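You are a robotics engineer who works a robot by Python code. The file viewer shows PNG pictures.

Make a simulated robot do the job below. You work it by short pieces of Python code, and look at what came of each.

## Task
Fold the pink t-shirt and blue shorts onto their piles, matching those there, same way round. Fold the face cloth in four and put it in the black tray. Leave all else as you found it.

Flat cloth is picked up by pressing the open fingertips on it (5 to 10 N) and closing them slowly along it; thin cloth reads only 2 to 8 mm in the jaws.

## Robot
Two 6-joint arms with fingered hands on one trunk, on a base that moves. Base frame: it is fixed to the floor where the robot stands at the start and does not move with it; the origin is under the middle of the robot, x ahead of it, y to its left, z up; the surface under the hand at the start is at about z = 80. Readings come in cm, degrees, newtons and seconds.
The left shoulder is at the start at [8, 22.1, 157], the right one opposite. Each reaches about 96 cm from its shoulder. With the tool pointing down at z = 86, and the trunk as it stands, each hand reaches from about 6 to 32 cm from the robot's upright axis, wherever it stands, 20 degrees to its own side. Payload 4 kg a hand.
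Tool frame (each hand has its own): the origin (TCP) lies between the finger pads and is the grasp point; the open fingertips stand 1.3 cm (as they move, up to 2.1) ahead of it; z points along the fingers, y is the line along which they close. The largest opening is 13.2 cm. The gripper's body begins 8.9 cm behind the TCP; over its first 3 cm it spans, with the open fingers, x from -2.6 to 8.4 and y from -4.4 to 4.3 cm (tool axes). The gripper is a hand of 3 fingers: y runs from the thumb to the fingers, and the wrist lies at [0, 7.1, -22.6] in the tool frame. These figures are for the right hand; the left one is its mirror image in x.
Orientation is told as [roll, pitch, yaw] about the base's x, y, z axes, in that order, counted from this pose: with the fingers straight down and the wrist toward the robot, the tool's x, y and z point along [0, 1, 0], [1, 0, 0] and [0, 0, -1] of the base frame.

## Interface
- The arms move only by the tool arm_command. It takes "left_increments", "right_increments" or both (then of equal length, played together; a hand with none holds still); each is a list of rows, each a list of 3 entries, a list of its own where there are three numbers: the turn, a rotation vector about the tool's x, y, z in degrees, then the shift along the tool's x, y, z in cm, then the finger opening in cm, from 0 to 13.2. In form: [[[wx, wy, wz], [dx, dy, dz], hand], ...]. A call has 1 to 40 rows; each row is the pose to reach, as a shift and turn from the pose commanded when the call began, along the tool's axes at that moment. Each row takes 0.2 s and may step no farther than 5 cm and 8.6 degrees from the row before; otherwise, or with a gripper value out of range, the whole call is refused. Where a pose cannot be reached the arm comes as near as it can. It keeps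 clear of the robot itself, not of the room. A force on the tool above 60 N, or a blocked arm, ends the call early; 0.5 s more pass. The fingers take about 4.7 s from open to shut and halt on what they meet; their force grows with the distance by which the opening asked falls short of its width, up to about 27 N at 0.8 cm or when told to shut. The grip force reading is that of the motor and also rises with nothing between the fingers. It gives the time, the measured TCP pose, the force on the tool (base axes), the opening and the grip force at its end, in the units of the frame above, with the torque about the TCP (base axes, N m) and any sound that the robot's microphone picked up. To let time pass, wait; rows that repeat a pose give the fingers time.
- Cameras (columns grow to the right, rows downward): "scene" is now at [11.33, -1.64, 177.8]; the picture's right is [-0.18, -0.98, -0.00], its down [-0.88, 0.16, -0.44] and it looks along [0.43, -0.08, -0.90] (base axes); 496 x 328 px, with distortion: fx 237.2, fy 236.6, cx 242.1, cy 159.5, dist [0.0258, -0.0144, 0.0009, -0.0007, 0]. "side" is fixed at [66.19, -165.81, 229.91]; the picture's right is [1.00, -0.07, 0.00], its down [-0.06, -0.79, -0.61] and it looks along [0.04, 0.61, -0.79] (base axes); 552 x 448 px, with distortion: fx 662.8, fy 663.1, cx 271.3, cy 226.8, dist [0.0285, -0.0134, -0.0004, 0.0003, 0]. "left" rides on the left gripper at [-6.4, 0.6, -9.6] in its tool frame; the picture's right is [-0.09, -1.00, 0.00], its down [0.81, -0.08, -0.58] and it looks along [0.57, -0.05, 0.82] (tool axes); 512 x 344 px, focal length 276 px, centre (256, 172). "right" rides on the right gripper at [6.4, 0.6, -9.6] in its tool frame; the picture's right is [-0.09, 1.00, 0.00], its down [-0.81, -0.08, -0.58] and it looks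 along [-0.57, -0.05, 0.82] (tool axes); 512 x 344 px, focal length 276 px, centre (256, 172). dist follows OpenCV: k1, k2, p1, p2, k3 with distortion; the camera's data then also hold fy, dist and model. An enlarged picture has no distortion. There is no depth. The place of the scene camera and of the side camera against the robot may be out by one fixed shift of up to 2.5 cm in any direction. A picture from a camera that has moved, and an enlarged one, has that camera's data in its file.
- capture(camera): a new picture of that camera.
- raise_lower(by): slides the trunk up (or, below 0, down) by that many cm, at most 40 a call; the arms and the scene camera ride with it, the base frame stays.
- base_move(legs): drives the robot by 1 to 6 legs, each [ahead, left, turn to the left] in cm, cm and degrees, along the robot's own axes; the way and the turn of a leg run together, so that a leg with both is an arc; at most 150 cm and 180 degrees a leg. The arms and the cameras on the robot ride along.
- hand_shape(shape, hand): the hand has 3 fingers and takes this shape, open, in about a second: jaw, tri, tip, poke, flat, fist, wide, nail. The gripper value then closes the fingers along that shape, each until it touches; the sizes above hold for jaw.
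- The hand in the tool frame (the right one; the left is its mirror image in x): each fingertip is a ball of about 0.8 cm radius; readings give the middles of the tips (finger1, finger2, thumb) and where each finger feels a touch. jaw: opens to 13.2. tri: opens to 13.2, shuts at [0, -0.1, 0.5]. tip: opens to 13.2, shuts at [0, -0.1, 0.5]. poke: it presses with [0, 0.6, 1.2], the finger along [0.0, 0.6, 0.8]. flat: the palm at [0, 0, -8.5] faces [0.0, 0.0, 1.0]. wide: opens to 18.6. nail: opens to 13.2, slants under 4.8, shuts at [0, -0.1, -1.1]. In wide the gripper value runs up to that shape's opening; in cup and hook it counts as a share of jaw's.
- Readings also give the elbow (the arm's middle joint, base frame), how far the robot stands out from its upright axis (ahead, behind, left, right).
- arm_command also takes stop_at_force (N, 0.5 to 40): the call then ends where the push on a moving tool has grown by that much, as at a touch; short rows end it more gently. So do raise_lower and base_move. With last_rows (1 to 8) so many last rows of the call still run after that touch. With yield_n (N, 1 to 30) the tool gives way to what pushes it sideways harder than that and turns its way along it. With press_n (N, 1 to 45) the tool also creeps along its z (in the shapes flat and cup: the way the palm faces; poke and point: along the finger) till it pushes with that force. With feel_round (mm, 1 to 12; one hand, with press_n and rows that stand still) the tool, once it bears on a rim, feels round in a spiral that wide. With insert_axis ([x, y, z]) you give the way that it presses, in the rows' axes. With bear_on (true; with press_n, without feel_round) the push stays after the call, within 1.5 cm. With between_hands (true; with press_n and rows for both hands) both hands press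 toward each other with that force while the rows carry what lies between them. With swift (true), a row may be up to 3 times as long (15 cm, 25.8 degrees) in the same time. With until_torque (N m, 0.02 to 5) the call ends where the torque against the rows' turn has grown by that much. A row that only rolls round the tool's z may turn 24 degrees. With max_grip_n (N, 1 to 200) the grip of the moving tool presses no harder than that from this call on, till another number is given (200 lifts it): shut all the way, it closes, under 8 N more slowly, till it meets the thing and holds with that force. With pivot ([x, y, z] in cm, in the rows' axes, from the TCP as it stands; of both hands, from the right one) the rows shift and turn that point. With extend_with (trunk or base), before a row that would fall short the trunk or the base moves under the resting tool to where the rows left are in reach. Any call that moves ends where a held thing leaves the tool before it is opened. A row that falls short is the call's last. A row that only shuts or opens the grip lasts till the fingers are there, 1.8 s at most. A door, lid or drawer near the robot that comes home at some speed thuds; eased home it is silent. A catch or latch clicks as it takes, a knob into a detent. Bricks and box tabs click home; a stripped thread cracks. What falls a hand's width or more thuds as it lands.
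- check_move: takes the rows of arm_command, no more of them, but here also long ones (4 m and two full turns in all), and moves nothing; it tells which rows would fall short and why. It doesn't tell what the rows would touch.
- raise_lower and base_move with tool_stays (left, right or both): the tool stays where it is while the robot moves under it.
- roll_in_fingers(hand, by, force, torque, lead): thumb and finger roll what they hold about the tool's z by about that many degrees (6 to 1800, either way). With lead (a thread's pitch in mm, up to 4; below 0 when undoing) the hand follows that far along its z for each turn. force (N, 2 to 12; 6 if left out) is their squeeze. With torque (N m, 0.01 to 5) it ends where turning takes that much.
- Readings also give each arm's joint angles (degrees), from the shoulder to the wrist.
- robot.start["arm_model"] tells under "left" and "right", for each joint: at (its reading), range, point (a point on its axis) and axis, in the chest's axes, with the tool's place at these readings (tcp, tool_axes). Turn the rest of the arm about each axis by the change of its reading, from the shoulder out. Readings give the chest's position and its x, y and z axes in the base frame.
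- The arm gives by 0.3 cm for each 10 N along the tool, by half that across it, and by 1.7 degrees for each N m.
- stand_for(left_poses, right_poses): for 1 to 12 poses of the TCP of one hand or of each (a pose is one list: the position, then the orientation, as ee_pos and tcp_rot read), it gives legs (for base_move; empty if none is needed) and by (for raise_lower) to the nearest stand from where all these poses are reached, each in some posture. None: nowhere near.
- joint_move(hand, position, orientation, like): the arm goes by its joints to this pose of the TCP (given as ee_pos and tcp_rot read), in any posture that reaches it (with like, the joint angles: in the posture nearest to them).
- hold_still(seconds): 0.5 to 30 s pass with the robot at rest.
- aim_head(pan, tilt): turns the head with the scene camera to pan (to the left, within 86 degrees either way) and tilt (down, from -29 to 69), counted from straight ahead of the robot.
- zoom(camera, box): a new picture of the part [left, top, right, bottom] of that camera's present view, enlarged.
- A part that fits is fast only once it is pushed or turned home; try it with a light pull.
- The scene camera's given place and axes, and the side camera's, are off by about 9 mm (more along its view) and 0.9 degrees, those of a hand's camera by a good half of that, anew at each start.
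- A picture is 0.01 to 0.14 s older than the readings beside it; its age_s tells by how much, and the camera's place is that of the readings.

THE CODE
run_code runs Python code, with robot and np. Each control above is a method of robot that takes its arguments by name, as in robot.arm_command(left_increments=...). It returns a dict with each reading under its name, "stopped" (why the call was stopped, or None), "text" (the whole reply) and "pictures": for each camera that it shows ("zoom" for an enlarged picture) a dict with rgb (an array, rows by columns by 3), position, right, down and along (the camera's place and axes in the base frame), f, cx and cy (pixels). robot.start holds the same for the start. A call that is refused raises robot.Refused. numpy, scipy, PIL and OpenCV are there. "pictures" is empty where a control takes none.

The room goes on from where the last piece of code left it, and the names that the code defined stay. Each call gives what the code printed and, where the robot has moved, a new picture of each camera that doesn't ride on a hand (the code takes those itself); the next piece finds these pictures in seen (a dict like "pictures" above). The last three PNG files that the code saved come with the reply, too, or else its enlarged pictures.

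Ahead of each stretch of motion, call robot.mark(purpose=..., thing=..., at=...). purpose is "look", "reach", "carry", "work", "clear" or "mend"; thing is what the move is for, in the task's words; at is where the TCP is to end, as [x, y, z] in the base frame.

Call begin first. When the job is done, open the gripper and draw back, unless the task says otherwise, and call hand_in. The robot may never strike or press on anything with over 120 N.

Request:
begin()

```text
The code runs in /workdir/runs/start0.
time_s: 0.0
left_ee_pos: [56.54, 4.79, 93.18]
left_tcp_rot: [0.0, 0.0, 0.0]
left_contact_force: [0.0, 0.0, 0.0]
left_moment: [0.0, 0.0, 0.0]
left_finger_gap: 13.18
left_gripper_force: 0.0
left_shape: jaw
left_fingertips: [[-1.2, 7.43, 0.59], [1.2, 7.47, 0.47], [-0.02, -7.5, 0.38]]
left_joint angles: [-17.3, 39.1, 0.0, 32.7, 11.7, -110.0, 17.4]
left_elbow: [33.4, 14.2, 130.2]
right_ee_pos: [48.65, -47.61, 93.21]
right_tcp_rot: [0.1, 0.1, -0.1]
right_contact_force: [0.0, 0.0, 0.0]
right_moment: [0.0, 0.0, 0.0]
right_finger_gap: 13.18
right_gripper_force: 0.1
right_shape: jaw
right_fingertips: [[1.18, 7.46, 0.53], [-1.13, 7.36, 0.5], [0.0, -7.52, 0.38]]
right_joint angles: [28.2, 27.5, 0.0, 52.8, -19.6, -115.4, -31.0]
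right_elbow: [26.2, -31.9, 125.5]
trunk travel left (down, up): [-82.2, 1.8]
robot x, y, heading: [0.3, -0.16, 0.0]
stands out: [70.0, 29.0, 31.0, 53.0]
chest position: [0.49, -0.18, 156.95]
chest axes: [[1.0, 0.0, -0.0031], [0.0, 1.0, 0.0012], [0.0031, -0.0012, 1.0]]
head pan, tilt: [-10.4, 63.6]
at 0 s; pictures: scene, side
```

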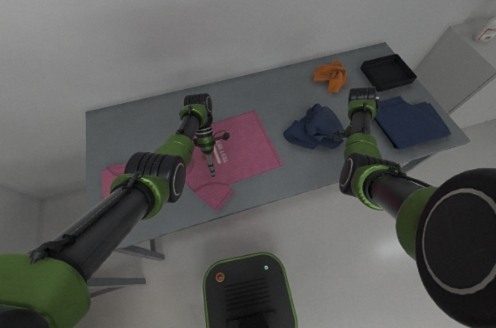

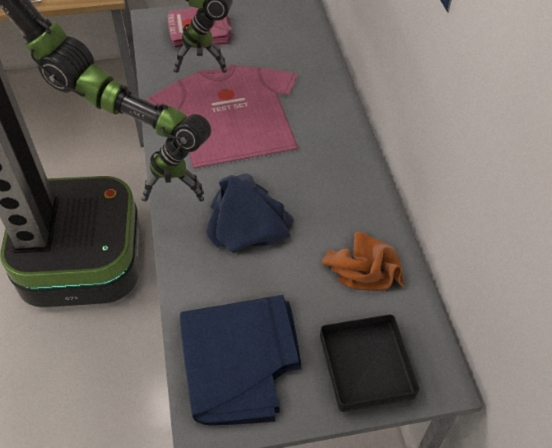

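```python
import numpy as np, cv2
from PIL import Image
print(robot.start.keys())
print(robot.start['arm_model'])
for k,v in robot.start['pictures'].items():
    print(k,{a:b for a,b in v.items() if a!='rgb'})
def save(im,name,s=1):
    I=Image.fromarray(np.asarray(im).astype(np.uint8))
    if s!=1: I=I.resize((int(I.width*s),int(I.height*s)),Image.LANCZOS)
    I.save(name)
z1=robot.zoom(camera='side',box=[140,0,280,110])
z2=robot.zoom(camera='side',box=[130,50,320,190])
z3=robot.zoom(camera='side',box=[160,270,330,440])
for z in (z1,z2,z3):
    p=z['pictures']['zoom'];print(p['rgb'].shape,{a:b for a,b in p.items() if a!='rgb'})
```

```text
dict_keys(['stopped', 'text', 'time_s', 'left_ee_pos', 'left_tcp_rot', 'left_contact_force', 'left_moment', 'left_finger_gap', 'left_gripper_force', 'left_shape', 'left_fingertips', 'left_joint angles', 'left_elbow', 'right_ee_pos', 'right_tcp_rot', 'right_contact_force', 'right_moment', 'right_finger_gap', 'right_gripper_force', 'right_shape', 'right_fingertips', 'right_joint angles', 'right_elbow', 'trunk travel left (down, up)', 'robot x, y, heading', 'stands out', 'chest position', 'chest axes', 'head pan, tilt', 'pictures', 'arm_model'])
{'left': {'at': [-17.27, 39.06, 0.0, 32.72, 11.68, -109.95, 17.42], 'range': [[-107.0, 107.0], [-66.0, 124.0], [0.0, 0.0], [2.0, 147.0], [-164.0, 164.0], [-115.0, 115.0], [-172.0, 172.0]], 'point': [[7.48, 22.28, 10.37], [7.51, 22.26, 0.01], [14.31, 20.15, -8.7], [32.97, 14.34, -26.63], [41.79, 11.6, -33.63], [62.9, 5.04, -40.83], [58.43, 5.03, -46.21]], 'axis': [[-0.0031, 0.0012, 1.0], [-0.2969, -0.9549, 0.0002], [0.0, 0.0, 0.0], [-0.2969, -0.9549, 0.0002], [-0.908, 0.2823, 0.3096], [-0.2308, -0.9537, 0.1927], [0.6386, 0.001, 0.7696]], 'slides': [False, False, False, False, False, False, False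], 'tcp': [55.96, 5.0, -63.43], 'tool_axes': [[0.0004, 1.0, -0.0016], [1.0, -0.0004, 0.0055], [0.0055, -0.0016, -1.0]]}, 'right': {'at': [28.22, 27.53, 0.0, 52.84, -19.56, -115.42, -30.97], 'range': [[-107.0, 107.0], [-66.0, 124.0], [0.0, 0.0], [2.0, 147.0], [-164.0, 164.0], [-115.0, 115.0], [-172.0, 172.0]], 'point': [[7.48, -21.89, 10.42], [7.51, -21.9, 0.06], [12.12, -24.37, -9.9], [25.85, -31.73, -31.37], [34.81, -36.53, -36.91], [55.03, -47.38, -40.72], [50.56, -47.38, -46.1]], 'axis': [[0.0031, -0.0012, -1.0], [-0.4729, -0.8811, -0.0005], [0.0, 0.0, 0.0], [-0.4729, -0.8811, -0.0005], [0.8692, -0.4664, -0.164], [-0.3972, -0.8564, 0.3299], [-0.639, 0.0001, -0.7692]], 'slides': [False, False, False, False, False, False, False], 'tcp': [48.07, -47.4, -63.32], 'tool_axes': [[0.0017, 1.0, -0.0013], [1.0, -0.0017, 0.005], [0.005, -0.0013, -1.0]]}}
scene {'position': array([ 11.33,  -1.64, 177.8 ]), 'right': array([-1.807e-01, -9.835e-01, -6.000e-04]), 'down': array([-0.8827,  0.1624, -0.4409]), 'along': array([ 0.4338, -0.0792, -0.8975]), 'f': 237.2, 'cx': 242.1, 'cy': 159.5, 'fy': 236.6, 'dist': array([ 0.0258, -0.0144,  0.0009, -0.0007,  0.    ]), 'model': 'radial', 'age_s': 0.118}
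right {'position': array([ 49.25, -41.1 , 102.78]), 'right': array([ 0.9956, -0.0938, -0.0013]), 'down': array([-0.0759, -0.8145,  0.5752]), 'along': array([-0.055 , -0.5726, -0.818 ]), 'f': 275.8, 'cx': 256.0, 'cy': 172.0, 'age_s': 0.112}
left {'position': array([ 57.03,  -1.65, 102.86]), 'right': array([-9.956e-01, -9.290e-02,  9.000e-04]), 'down': array([-0.0755,  0.8146,  0.5752]), 'along': array([-0.0542,  0.5726, -0.818 ]), 'f': 275.8, 'cx': 256.0, 'cy': 172.0, 'age_s': 0.106}
side {'position': array([  66.19, -165.81,  229.91]), 'right': array([ 0.9973, -0.073 ,  0.    ]), 'down': array([-0.0577, -0.7878, -0.6133]), 'along': array([ 0.0448,  0.6116, -0.7899]), 'f': 662.8, 'cx': 271.3, 'cy': 226.8, 'fy': 663.1, 'dist': array([ 0.0285, -0.0134, -0.0004,  0.0003,  0.    ]), 'model': 'radial', 'age_s': 0.101}
(449, 552, 3) {'position': array([  66.19, -165.81,  229.91]), 'right': array([ 0.9973, -0.073 ,  0.    ]), 'down': array([-0.0577, -0.7878, -0.6133]), 'along': array([ 0.0448,  0.6116, -0.7899]), 'f': 2617.9, 'cx': 517.6, 'cy': 900.7, 'age_s': 0.101}
(449, 552, 3) {'position': array([  66.19, -165.81,  229.91]), 'right': array([ 0.9973, -0.073 ,  0.    ]), 'down': array([-0.0577, -0.7878, -0.6133]), 'along': array([ 0.0448,  0.6116, -0.7899]), 'f': 1927.3, 'cx': 410.3, 'cy': 534.2, 'age_s': 0.101}
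(449, 552, 3) {'position': array([  66.19, -165.81,  229.91]), 'right': array([ 0.9973, -0.073 ,  0.    ]), 'down': array([-0.0577, -0.7878, -0.6133]), 'along': array([ 0.0448,  0.6116, -0.7899]), 'f': 1756.9, 'cx': 345.5, 'cy': -114.4, 'age_s': 0.101}
at 0 s; pictures: 002_zoom.png, 003_zoom.png, 004_zoom.png
```

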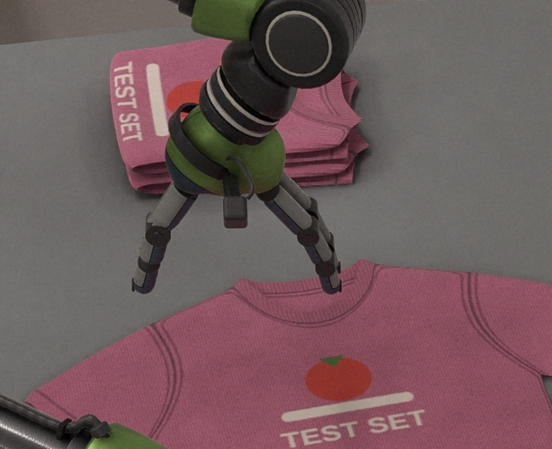

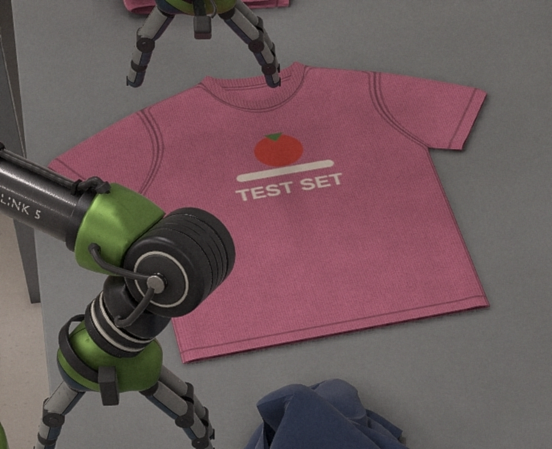

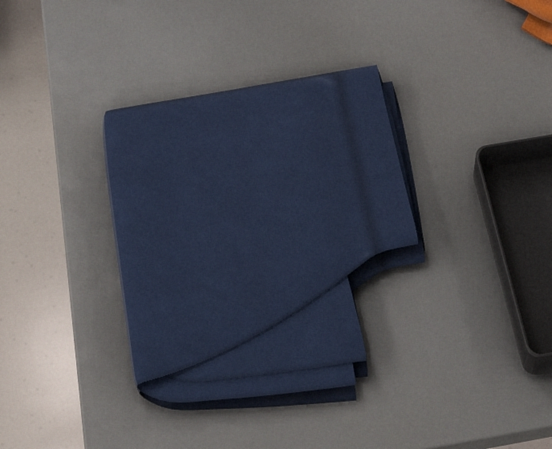

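```python
z1=robot.zoom(camera='side',box=[190,160,310,260])
z2=robot.zoom(camera='side',box=[310,215,420,305])
z3=robot.zoom(camera='scene',box=[270,40,470,175])
```

```text
at 0 s; pictures: 005_zoom.png, 006_zoom.png, 007_zoom.png
```

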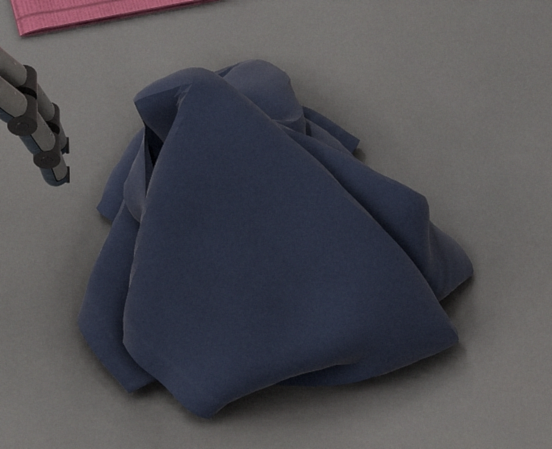

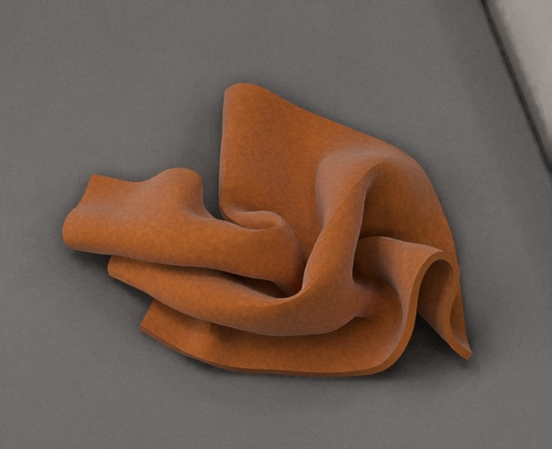

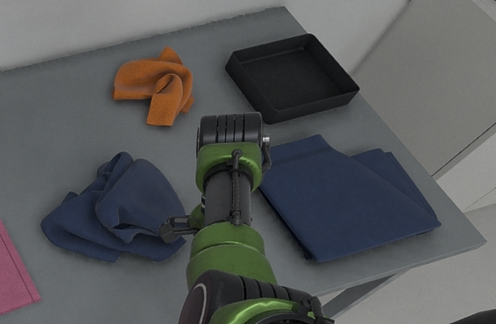

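```python
a=robot.capture(camera='left')['pictures']['left'];b=robot.capture(camera='right')['pictures']['right']
save(a['rgb'],'l.png',2);save(b['rgb'],'r.png',2)
z3=robot.zoom(camera='scene',box=[80,90,300,235])
save(z3['pictures']['zoom']['rgb'],'z.png',2)
```

```text
at 0 s; pictures: l.png, r.png, z.png
```

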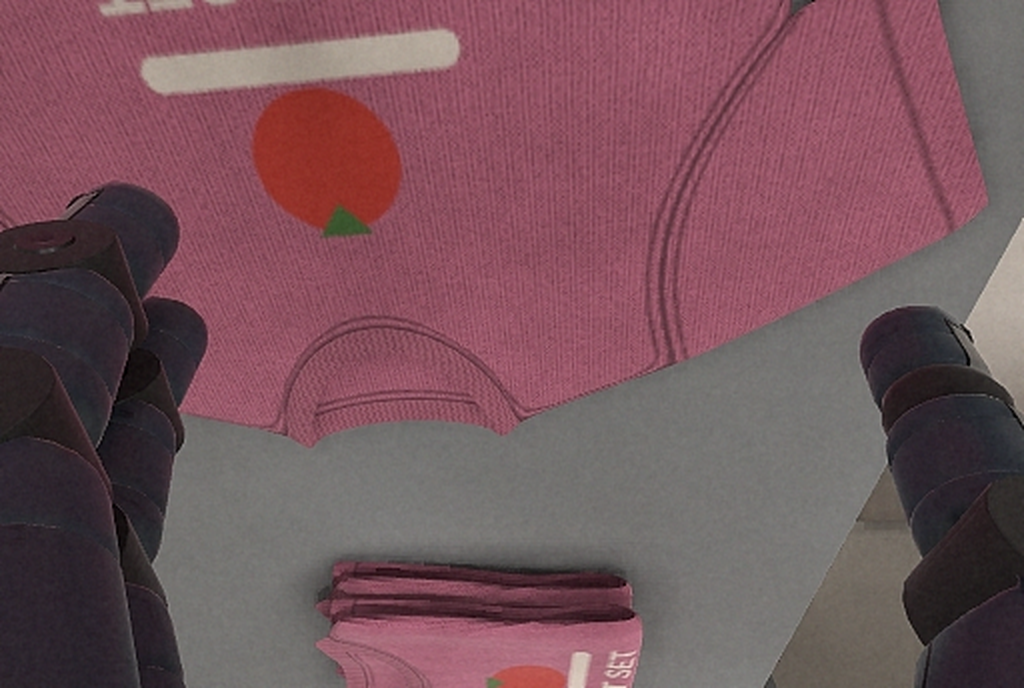

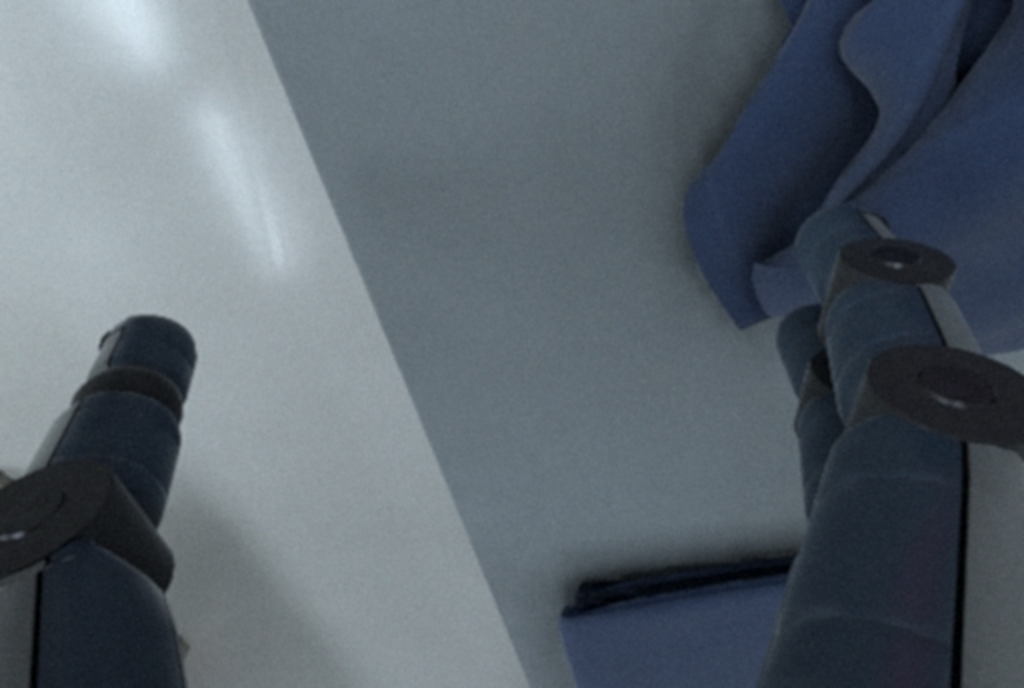

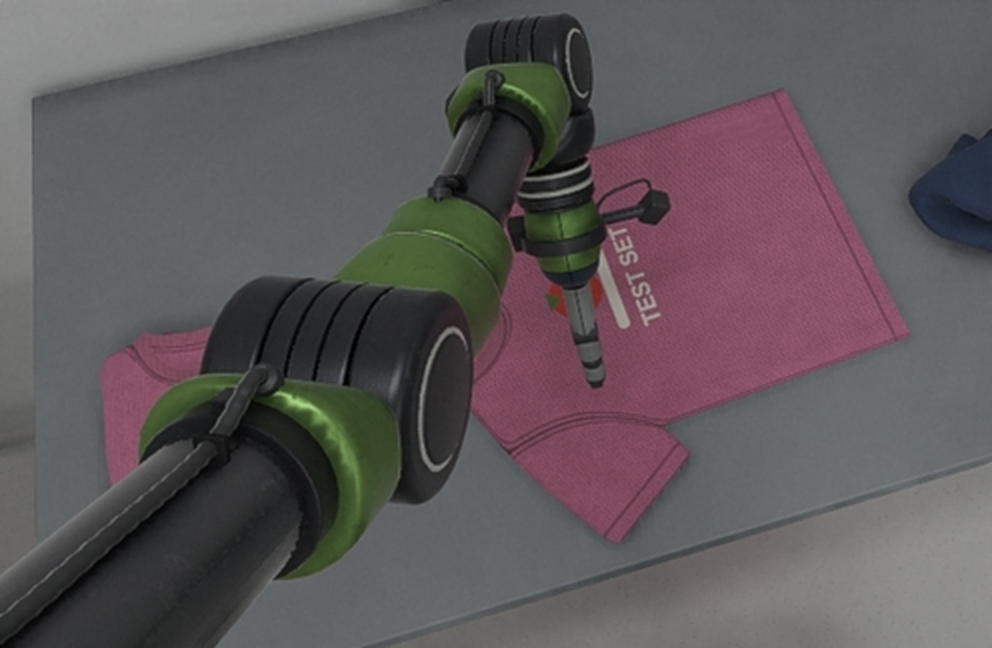

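```python
from scipy.spatial.transform import Rotation as Rot
def proj(p,P):
    P=np.asarray(P,float); d=P-p['position']
    x=d@p['right'];y=d@p['down'];z=d@p['along']
    z=np.where(z<0.1,np.nan,z)
    x=x/z;y=y/z
    if 'dist' in p and p['dist'] is not None:
        k1,k2,p1,p2,k3=p['dist'];r2=x*x+y*y
        s=1+k1*r2+k2*r2*r2+k3*r2**3
        x,y=x*s+2*p1*x*y+p2*(r2+2*x*x),y*s+p1*(r2+2*y*y)+2*p2*x*y
    return np.stack([p['f']*x+p['cx'],p.get('fy',p['f'])*y+p['cy']],-1)
def ray(p,u,v):
    if 'dist' in p and p['dist'] is not None:
        K=np.array([[p['f'],0,p['cx']],[0,p.get('fy',p['f']),p['cy']],[0,0,1]])
        x,y=cv2.undistortPoints(np.array([[[u,v]]],float),K,np.array(p['dist']))[0,0]
    else: x,y=(u-p['cx'])/p['f'],(v-p['cy'])/p['f']
    d=x*p['right']+y*p['down']+p['along'];return d/np.linalg.norm(d)
def onz(p,u,v,z=80):
    d=ray(p,u,v);return p['position']+d*(z-p['position'][2])/d[2]
def tri(*obs):
    A=np.zeros((3,3));b=np.zeros(3)
    for p,u,v in obs:
        d=ray(p,u,v);M=np.eye(3)-np.outer(d,d);A+=M;b+=M@p['position']
    X=np.linalg.solve(A,b)
    res=[np.linalg.norm(np.cross(X-p['position'],ray(p,u,v))) for p,u,v in obs]
    return X.round(2),np.round(res,2)
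def ortho(p,x0,x1,y0,y1,z=80,s=6,grid=10,gain=1.0):
    # picture: up=+x, left=+y
    xs=np.arange(x1,x0,-1/s);ys=np.arange(y1,y0,-1/s)
    X,Y=np.meshgrid(xs,ys,indexing='ij')
    uv=proj(p,np.stack([X,Y,np.full_like(X,z)],-1)).astype(np.float32)
    uv=np.nan_to_num(uv,nan=-100)
    im=cv2.remap(np.ascontiguousarray(p['rgb']),uv[...,0],uv[...,1],cv2.INTER_CUBIC)
    im=np.clip(im.astype(float)*gain,0,255).astype(np.uint8)
    if grid:
        ov=im.copy()
        for x in np.arange(np.ceil(x0/grid)*grid,x1,grid):
            r=int(round((x1-x)*s));cv2.line(ov,(0,r),(im.shape[1],r),(255,255,0),1)
        for y in np.arange(np.ceil(y0/grid)*grid,y1,grid):
            c=int(round((y1-y)*s));cv2.line(ov,(c,0),(c,im.shape[0]),(255,255,0),1)
        im=cv2.addWeighted(ov,0.3,im,0.7,0)
        for x in np.arange(np.ceil(x0/grid)*grid,x1,grid):
            r=int(round((x1-x)*s));cv2.putText(im,'%g'%x,(2,r-2),0,0.4,(255,255,0),1)
        for y in np.arange(np.ceil(y0/grid)*grid,y1,grid):
            c=int(round((y1-y)*s));cv2.putText(im,'%g'%y,(c+2,12),0,0.4,(255,255,0),1)
    return im
S0=robot.start['pictures']
save(ortho(S0['side'],25,115,-115,65,gain=1.4),'a.png')
save(ortho(S0['scene'],25,115,-115,65,gain=1.4),'b.png')
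save(ortho(S0['left'],25,90,-15,55,s=12,gain=1.2),'c.png')
```

```text
at 0 s; pictures: a.png, b.png, c.png
```

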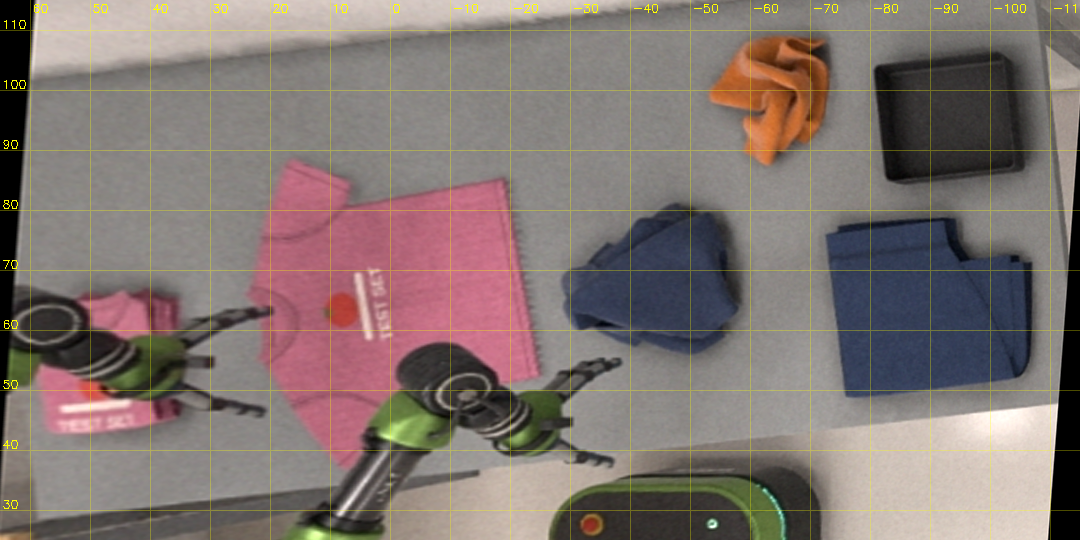

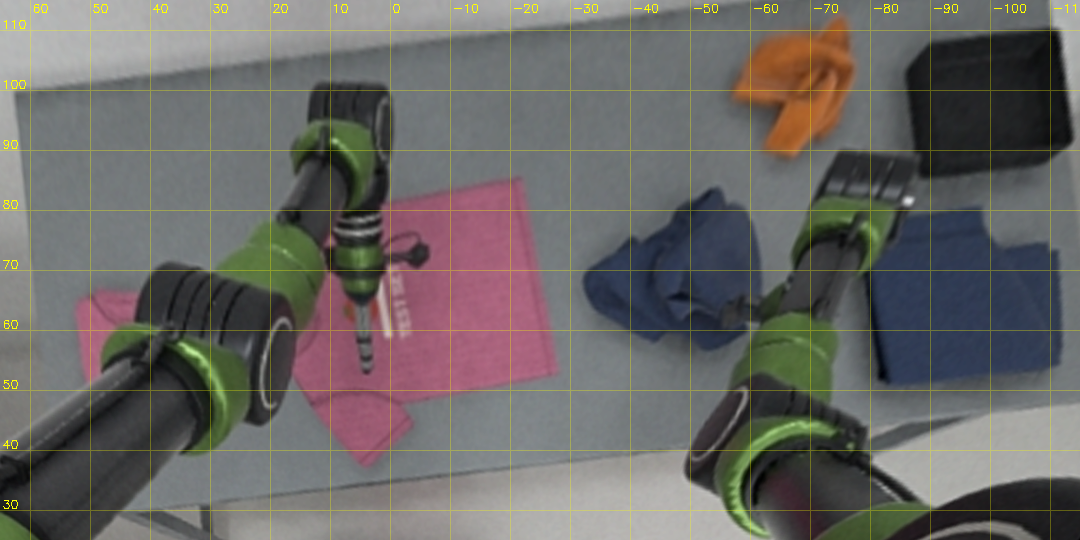

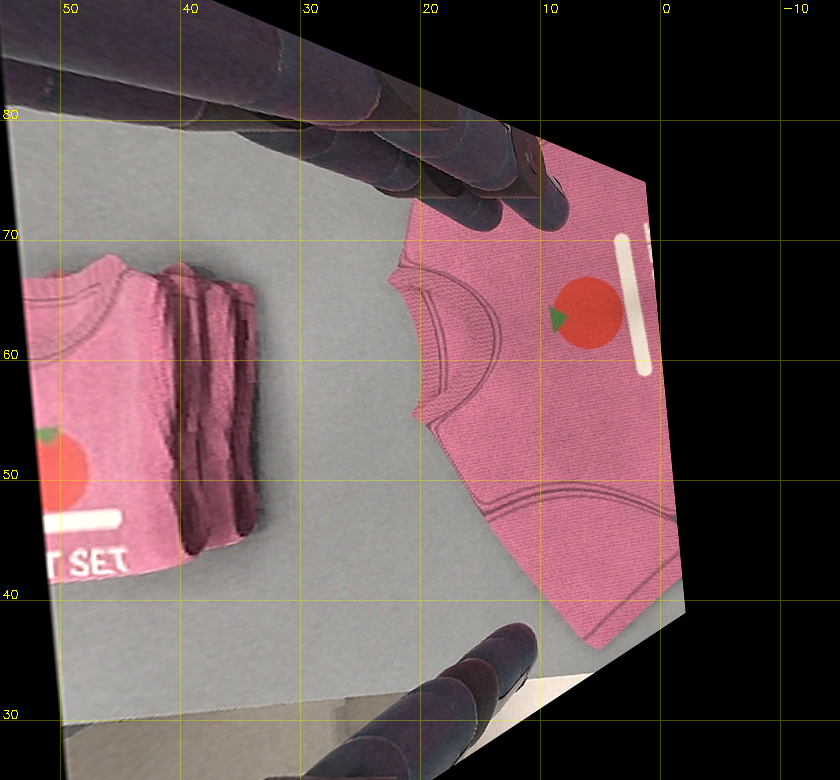

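```python
from scipy.optimize import least_squares
AM=robot.start['arm_model']
R0=np.array([[0,1,0],[1,0,0],[0,0,-1]],float).T
def rpy2R(r): return Rot.from_euler('xyz',r,degrees=True).as_matrix()@R0
def R2rpy(R): return Rot.from_matrix(R@R0.T).as_euler('xyz',degrees=True)
IDX=[0,1,3,4,5,6]
def rod(a,t):
    K=np.array([[0,-a[2],a[1]],[a[2],0,-a[0]],[-a[1],a[0],0]]);return np.eye(3)+np.sin(t)*K+(1-np.cos(t))*K@K
def fk(h,q,pts=False):
    m=AM[h];R=np.eye(3);t=np.zeros(3);P=[];A=[]
    for k,i in enumerate(IDX):
        a=np.array(m['axis'][i]);a=a/np.linalg.norm(a);p=np.array(m['point'][i])
        P.append(R@p+t);A.append(R@a)
        Ri=rod(a,np.radians(q[k]-m['at'][i]));t=t+R@(p-Ri@p);R=R@Ri
    pos=R@np.array(m['tcp'])+t;Rt=R@np.array(m['tool_axes']).T
    return (pos,Rt,np.array(P),np.array(A)) if pts else (pos,Rt)
def ik(h,pos,R,q0,n=60):
    m=AM[h];lo=np.array([m['range'][i][0] for i in IDX]);hi=np.array([m['range'][i][1] for i in IDX])
    q=np.array(q0,float)
    for it in range(n):
        p,Rt,P,A=fk(h,q,True)
        e=np.r_[pos-p,30*Rot.from_matrix(R@Rt.T).as_rotvec()]
        if np.linalg.norm(e)<0.02:break
        J=np.vstack([np.cross(A,p-P).T,30*A.T])
        dq=np.degrees(J.T@np.linalg.solve(J@J.T+2*np.eye(6),e))
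        dq*=min(1,25/np.abs(dq).max())
        q=np.clip(q+dq,lo,hi)
    return q,np.linalg.norm(e),np.minimum(q-lo,hi-q).min()
qL=np.array(AM['left']['at'])[IDX];qR=np.array(AM['right']['at'])[IDX]
# reach map for left arm; chest height H
for H in (157,140,125):
  print('chest',H)
  for yaw in (0,-45,-90,-135,180,135,90,45):
    s=''
    for x in range(25,100,5):
        best=None
        for q0 in ([0,40,50,0,-100,0],[0,40,50,0,-30,160],[0,40,50,0,-30,-160],[0,40,50,50,-60,60],[0,40,50,-50,-60,-60]):
            q,e,mg=ik('left',np.array([x,22,81-H]),rpy2R([0,0,yaw]),q0,30)
            if e<0.1: best=q;break
        s+=' %d'%x if best is not None else ' ..'
        if x==55: qq=best
    print('%5d'%yaw,s,None if qq is None else qq.round())
```

```text
chest 157
    0  25 30 35 40 45 .. .. .. .. .. .. .. .. .. .. None
  -45  25 30 35 40 45 50 .. .. .. .. .. .. .. .. .. None
  -90  25 30 35 40 45 50 55 .. .. .. .. .. .. .. .. [ -9.  31.  22. -43. -68. -59.]
 -135  25 30 35 40 45 50 55 60 .. .. .. .. .. .. .. [  -7.   15.   49.  -44.  -46. -101.]
  180  .. .. .. .. .. .. .. .. .. .. .. .. .. .. .. None
  135  25 30 35 40 45 50 55 60 .. .. .. .. .. .. .. [  6.  15.  49.  44. -46. 102.]
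   90  25 30 35 40 45 50 55 .. .. .. .. .. .. .. .. [  8.  31.  23.  43. -68.  60.]
   45  25 30 35 40 45 50 .. .. .. .. .. .. .. .. .. None
chest 140
    0  .. .. .. .. .. .. .. .. .. .. .. .. .. .. .. None
  -45  .. .. .. .. .. .. .. 60 .. .. .. .. .. .. .. None
  -90  25 30 35 40 45 50 55 60 65 .. .. .. .. .. .. [ -9.  15.  79. -40. -99. -86.]
 -135  25 30 35 40 45 50 55 60 65 70 .. .. .. .. .. [  -7.    7.   90.  -32.  -72. -125.]
  180  .. .. .. .. .. .. .. .. .. .. .. .. .. .. .. None
  135  25 30 35 40 45 50 55 60 65 70 .. .. .. .. .. [  6.   7.  90.  32. -72. 125.]
   90  25 30 35 40 45 50 55 60 65 .. .. .. .. .. .. [  8.  15.  79.  40. -98.  86.]
   45  .. .. .. .. .. .. .. 60 .. .. .. .. .. .. .. None
chest 125
    0  .. .. .. .. .. .. .. .. .. .. .. .. .. .. .. None
  -45  .. .. .. .. .. .. .. .. .. .. .. .. .. .. .. None
  -90  .. .. .. .. .. .. .. 60 65 70 75 .. .. .. .. None
 -135  .. 30 35 40 45 50 55 60 65 70 75 80 .. .. .. [  -7.   12.  109.  -31.  -93. -137.]
  180  .. .. .. .. .. .. .. .. .. .. .. .. .. .. .. None
  135  .. 30 35 40 45 50 55 60 65 70 75 80 .. .. .. [  6.  12. 109.  30. -93. 138.]
   90  .. .. .. .. .. .. .. 60 65 70 75 .. .. .. .. None
   45  .. .. .. .. .. .. .. .. .. .. .. .. .. .. .. None
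at 0 s; pictures: none, as the robot has not moved
```

```python
def zoom(cam,box,name=None,s=2,gain=1.0):
    p=robot.zoom(camera=cam,box=[int(b) for b in box])['pictures']['zoom']
    if name: save(np.clip(p['rgb'].astype(float)*gain,0,255),name,s)
    return p
zc=zoom('left',[130,145,280,245],'a.png')
zp=zoom('left',[150,230,330,344],'b.png')
zs=zoom('side',[175,355,285,435],'c.png',gain=2)
```

```text
at 0 s; pictures: a.png, b.png, c.png
```

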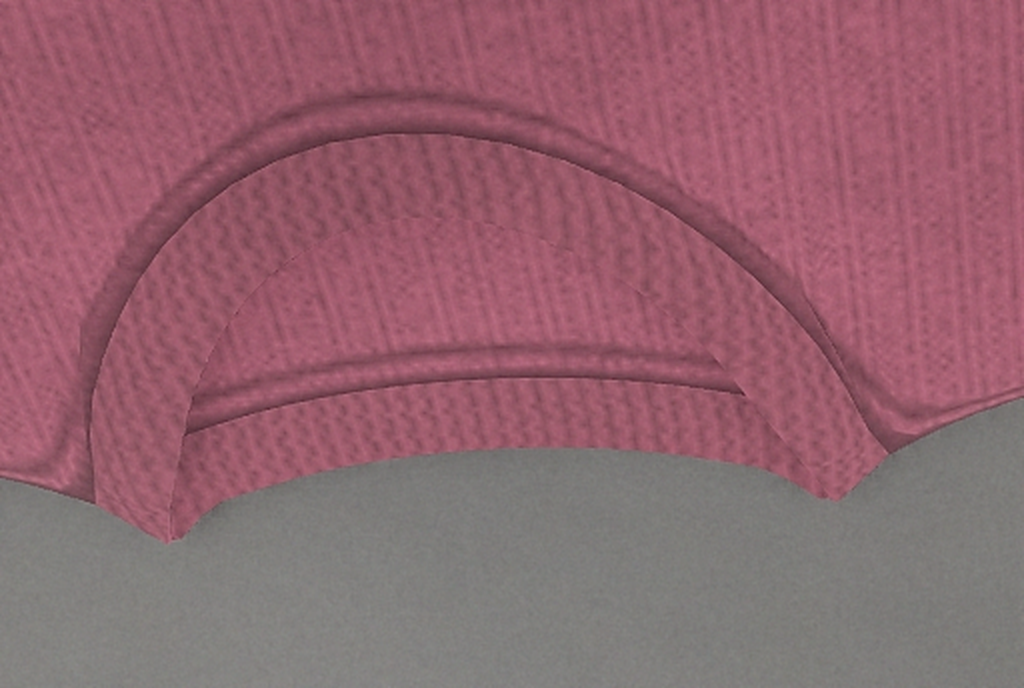

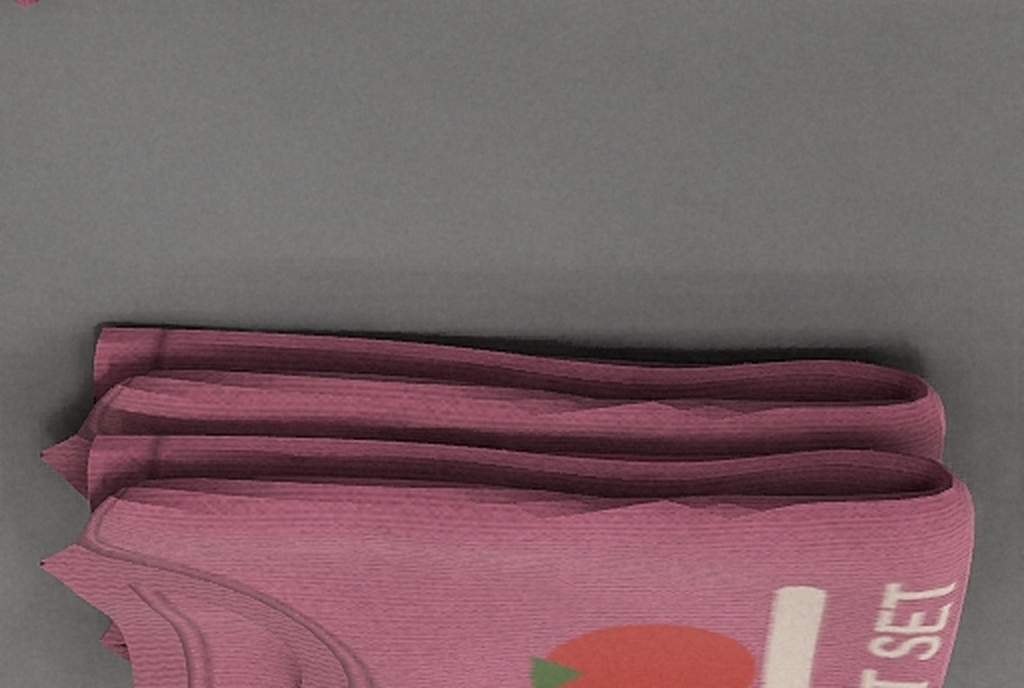

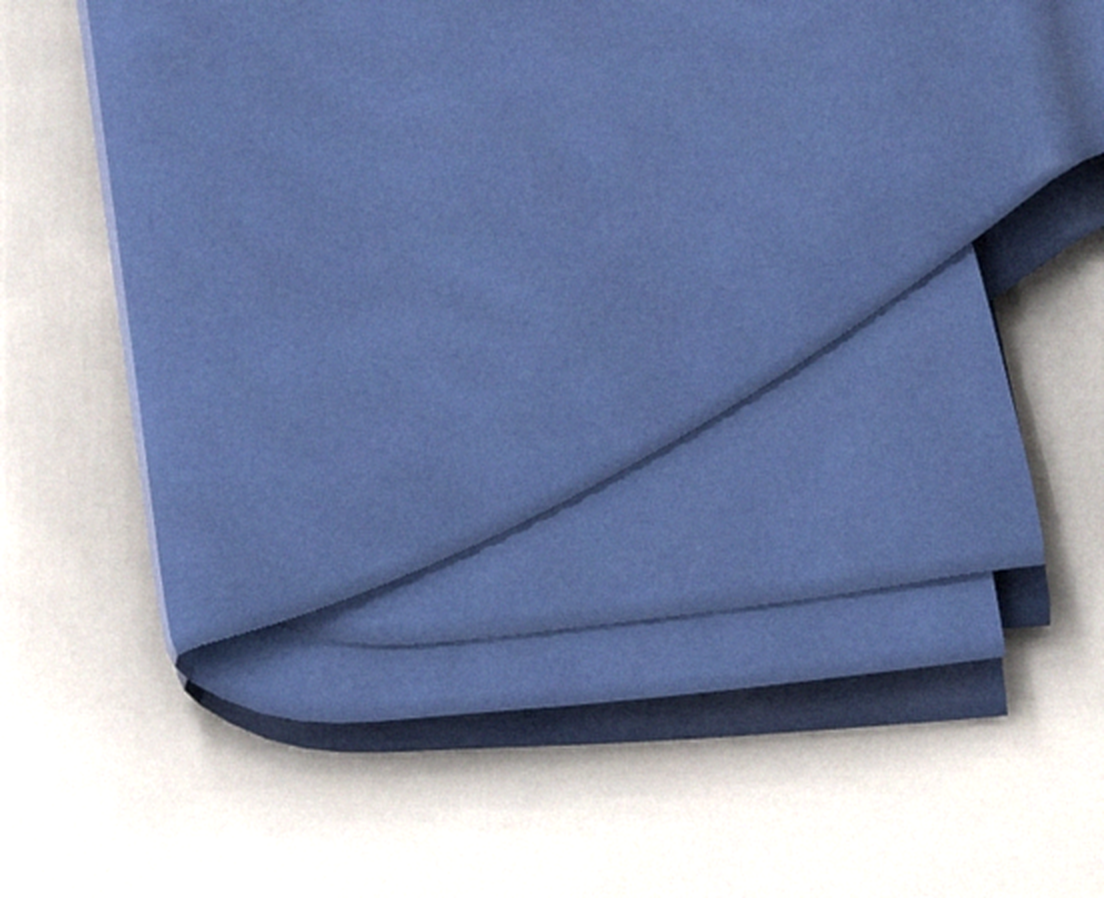

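```python
Zs=zoom('side',[130,50,320,190]); Zc=zoom('scene',[150,95,300,220],'a.png')
Zq=zoom('side',[155,0,245,60],'b.png')
L0=S0['left']
def show(p,P,name,s=2):
    im=cv2.resize(np.ascontiguousarray(p['rgb']),None,fx=s,fy=s,interpolation=cv2.INTER_CUBIC)
    for u,v in proj(p,np.array(P)):
        if np.isfinite(u): cv2.circle(im,(int((u+.5)*s),int((v+.5)*s)),4,(0,255,0),1)
    save(im,name)
def tips(r,h):
    R=rpy2R(r[h+'_tcp_rot']);return np.array(r[h+'_ee_pos'])+np.array(r[h+'_fingertips'])@R.T
T=np.vstack([tips(robot.start,'left'),tips(robot.start,'right')])
Zt=zoom('side',[120,20,320,220]);show(Zt,T,'c.png')
for n,(a,b) in dict(collarN=((511/2,436/2),(203,78)),collarF=((308/2,448/2),(306,62)),barN=((460/2,47/2),(252,174)),barF=((141/2,77/2),(334,163)),tomato=((327/2,160/2),(279,150)),slv=((988/2,203/2),(49,165))).items():
    print(n,onz(L0,*a,80.2).round(1),onz(Zs,*b,80.2).round(1),tri((L0,*a),(Zs,*b)))
for n,b in dict(hemN=(184,362),hemF=(488,306),pitF=(428,148),slvF1=(488,90),slvF2=(463,149),shF=(374,71),shN=(141,111)).items(): print(n,onz(Zs,*b,80.2).round(1))
```

```text
collarN [55.  20.6 80.2] [54.9 21.3 80.2] (array([55.14, 18.02, 82.83]), array([0.09, 0.09]))
collarF [66.6 22.6 80.2] [67.4 23.4 80.2] (array([67.26, 24.28, 79.11]), array([0.35, 0.35]))
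barN [58.6  1.2 80.2] [60.4  3.8 80.2] (array([59.47,  1.06, 82.4 ]), array([0.98, 0.98]))
barF [70.5  3.3 80.2] [69.9  4.9 80.2] (array([69.72,  3.06, 81.74]), array([0.13, 0.13]))
tomato [63.9  5.8 80.2] [63.6  7.7 80.2] (array([63.45,  5.23, 82.18]), array([0.19, 0.19]))
slv [36.   5.  80.2] [37.   7.  80.2] (array([37.5 ,  4.62, 82.05]), array([0.2, 0.2]))
hemN [ 52.5 -25.2  80.2]
hemF [ 85.4 -19.3  80.2]
pitF [80.9  6.7 80.2]
slvF1 [88.9 16.6 80.2]
slvF2 [84.9  6.3 80.2]
shF [75.5 21.1 80.2]
shN [47.5 15.8 80.2]
at 0 s; pictures: a.png, b.png, c.png
```

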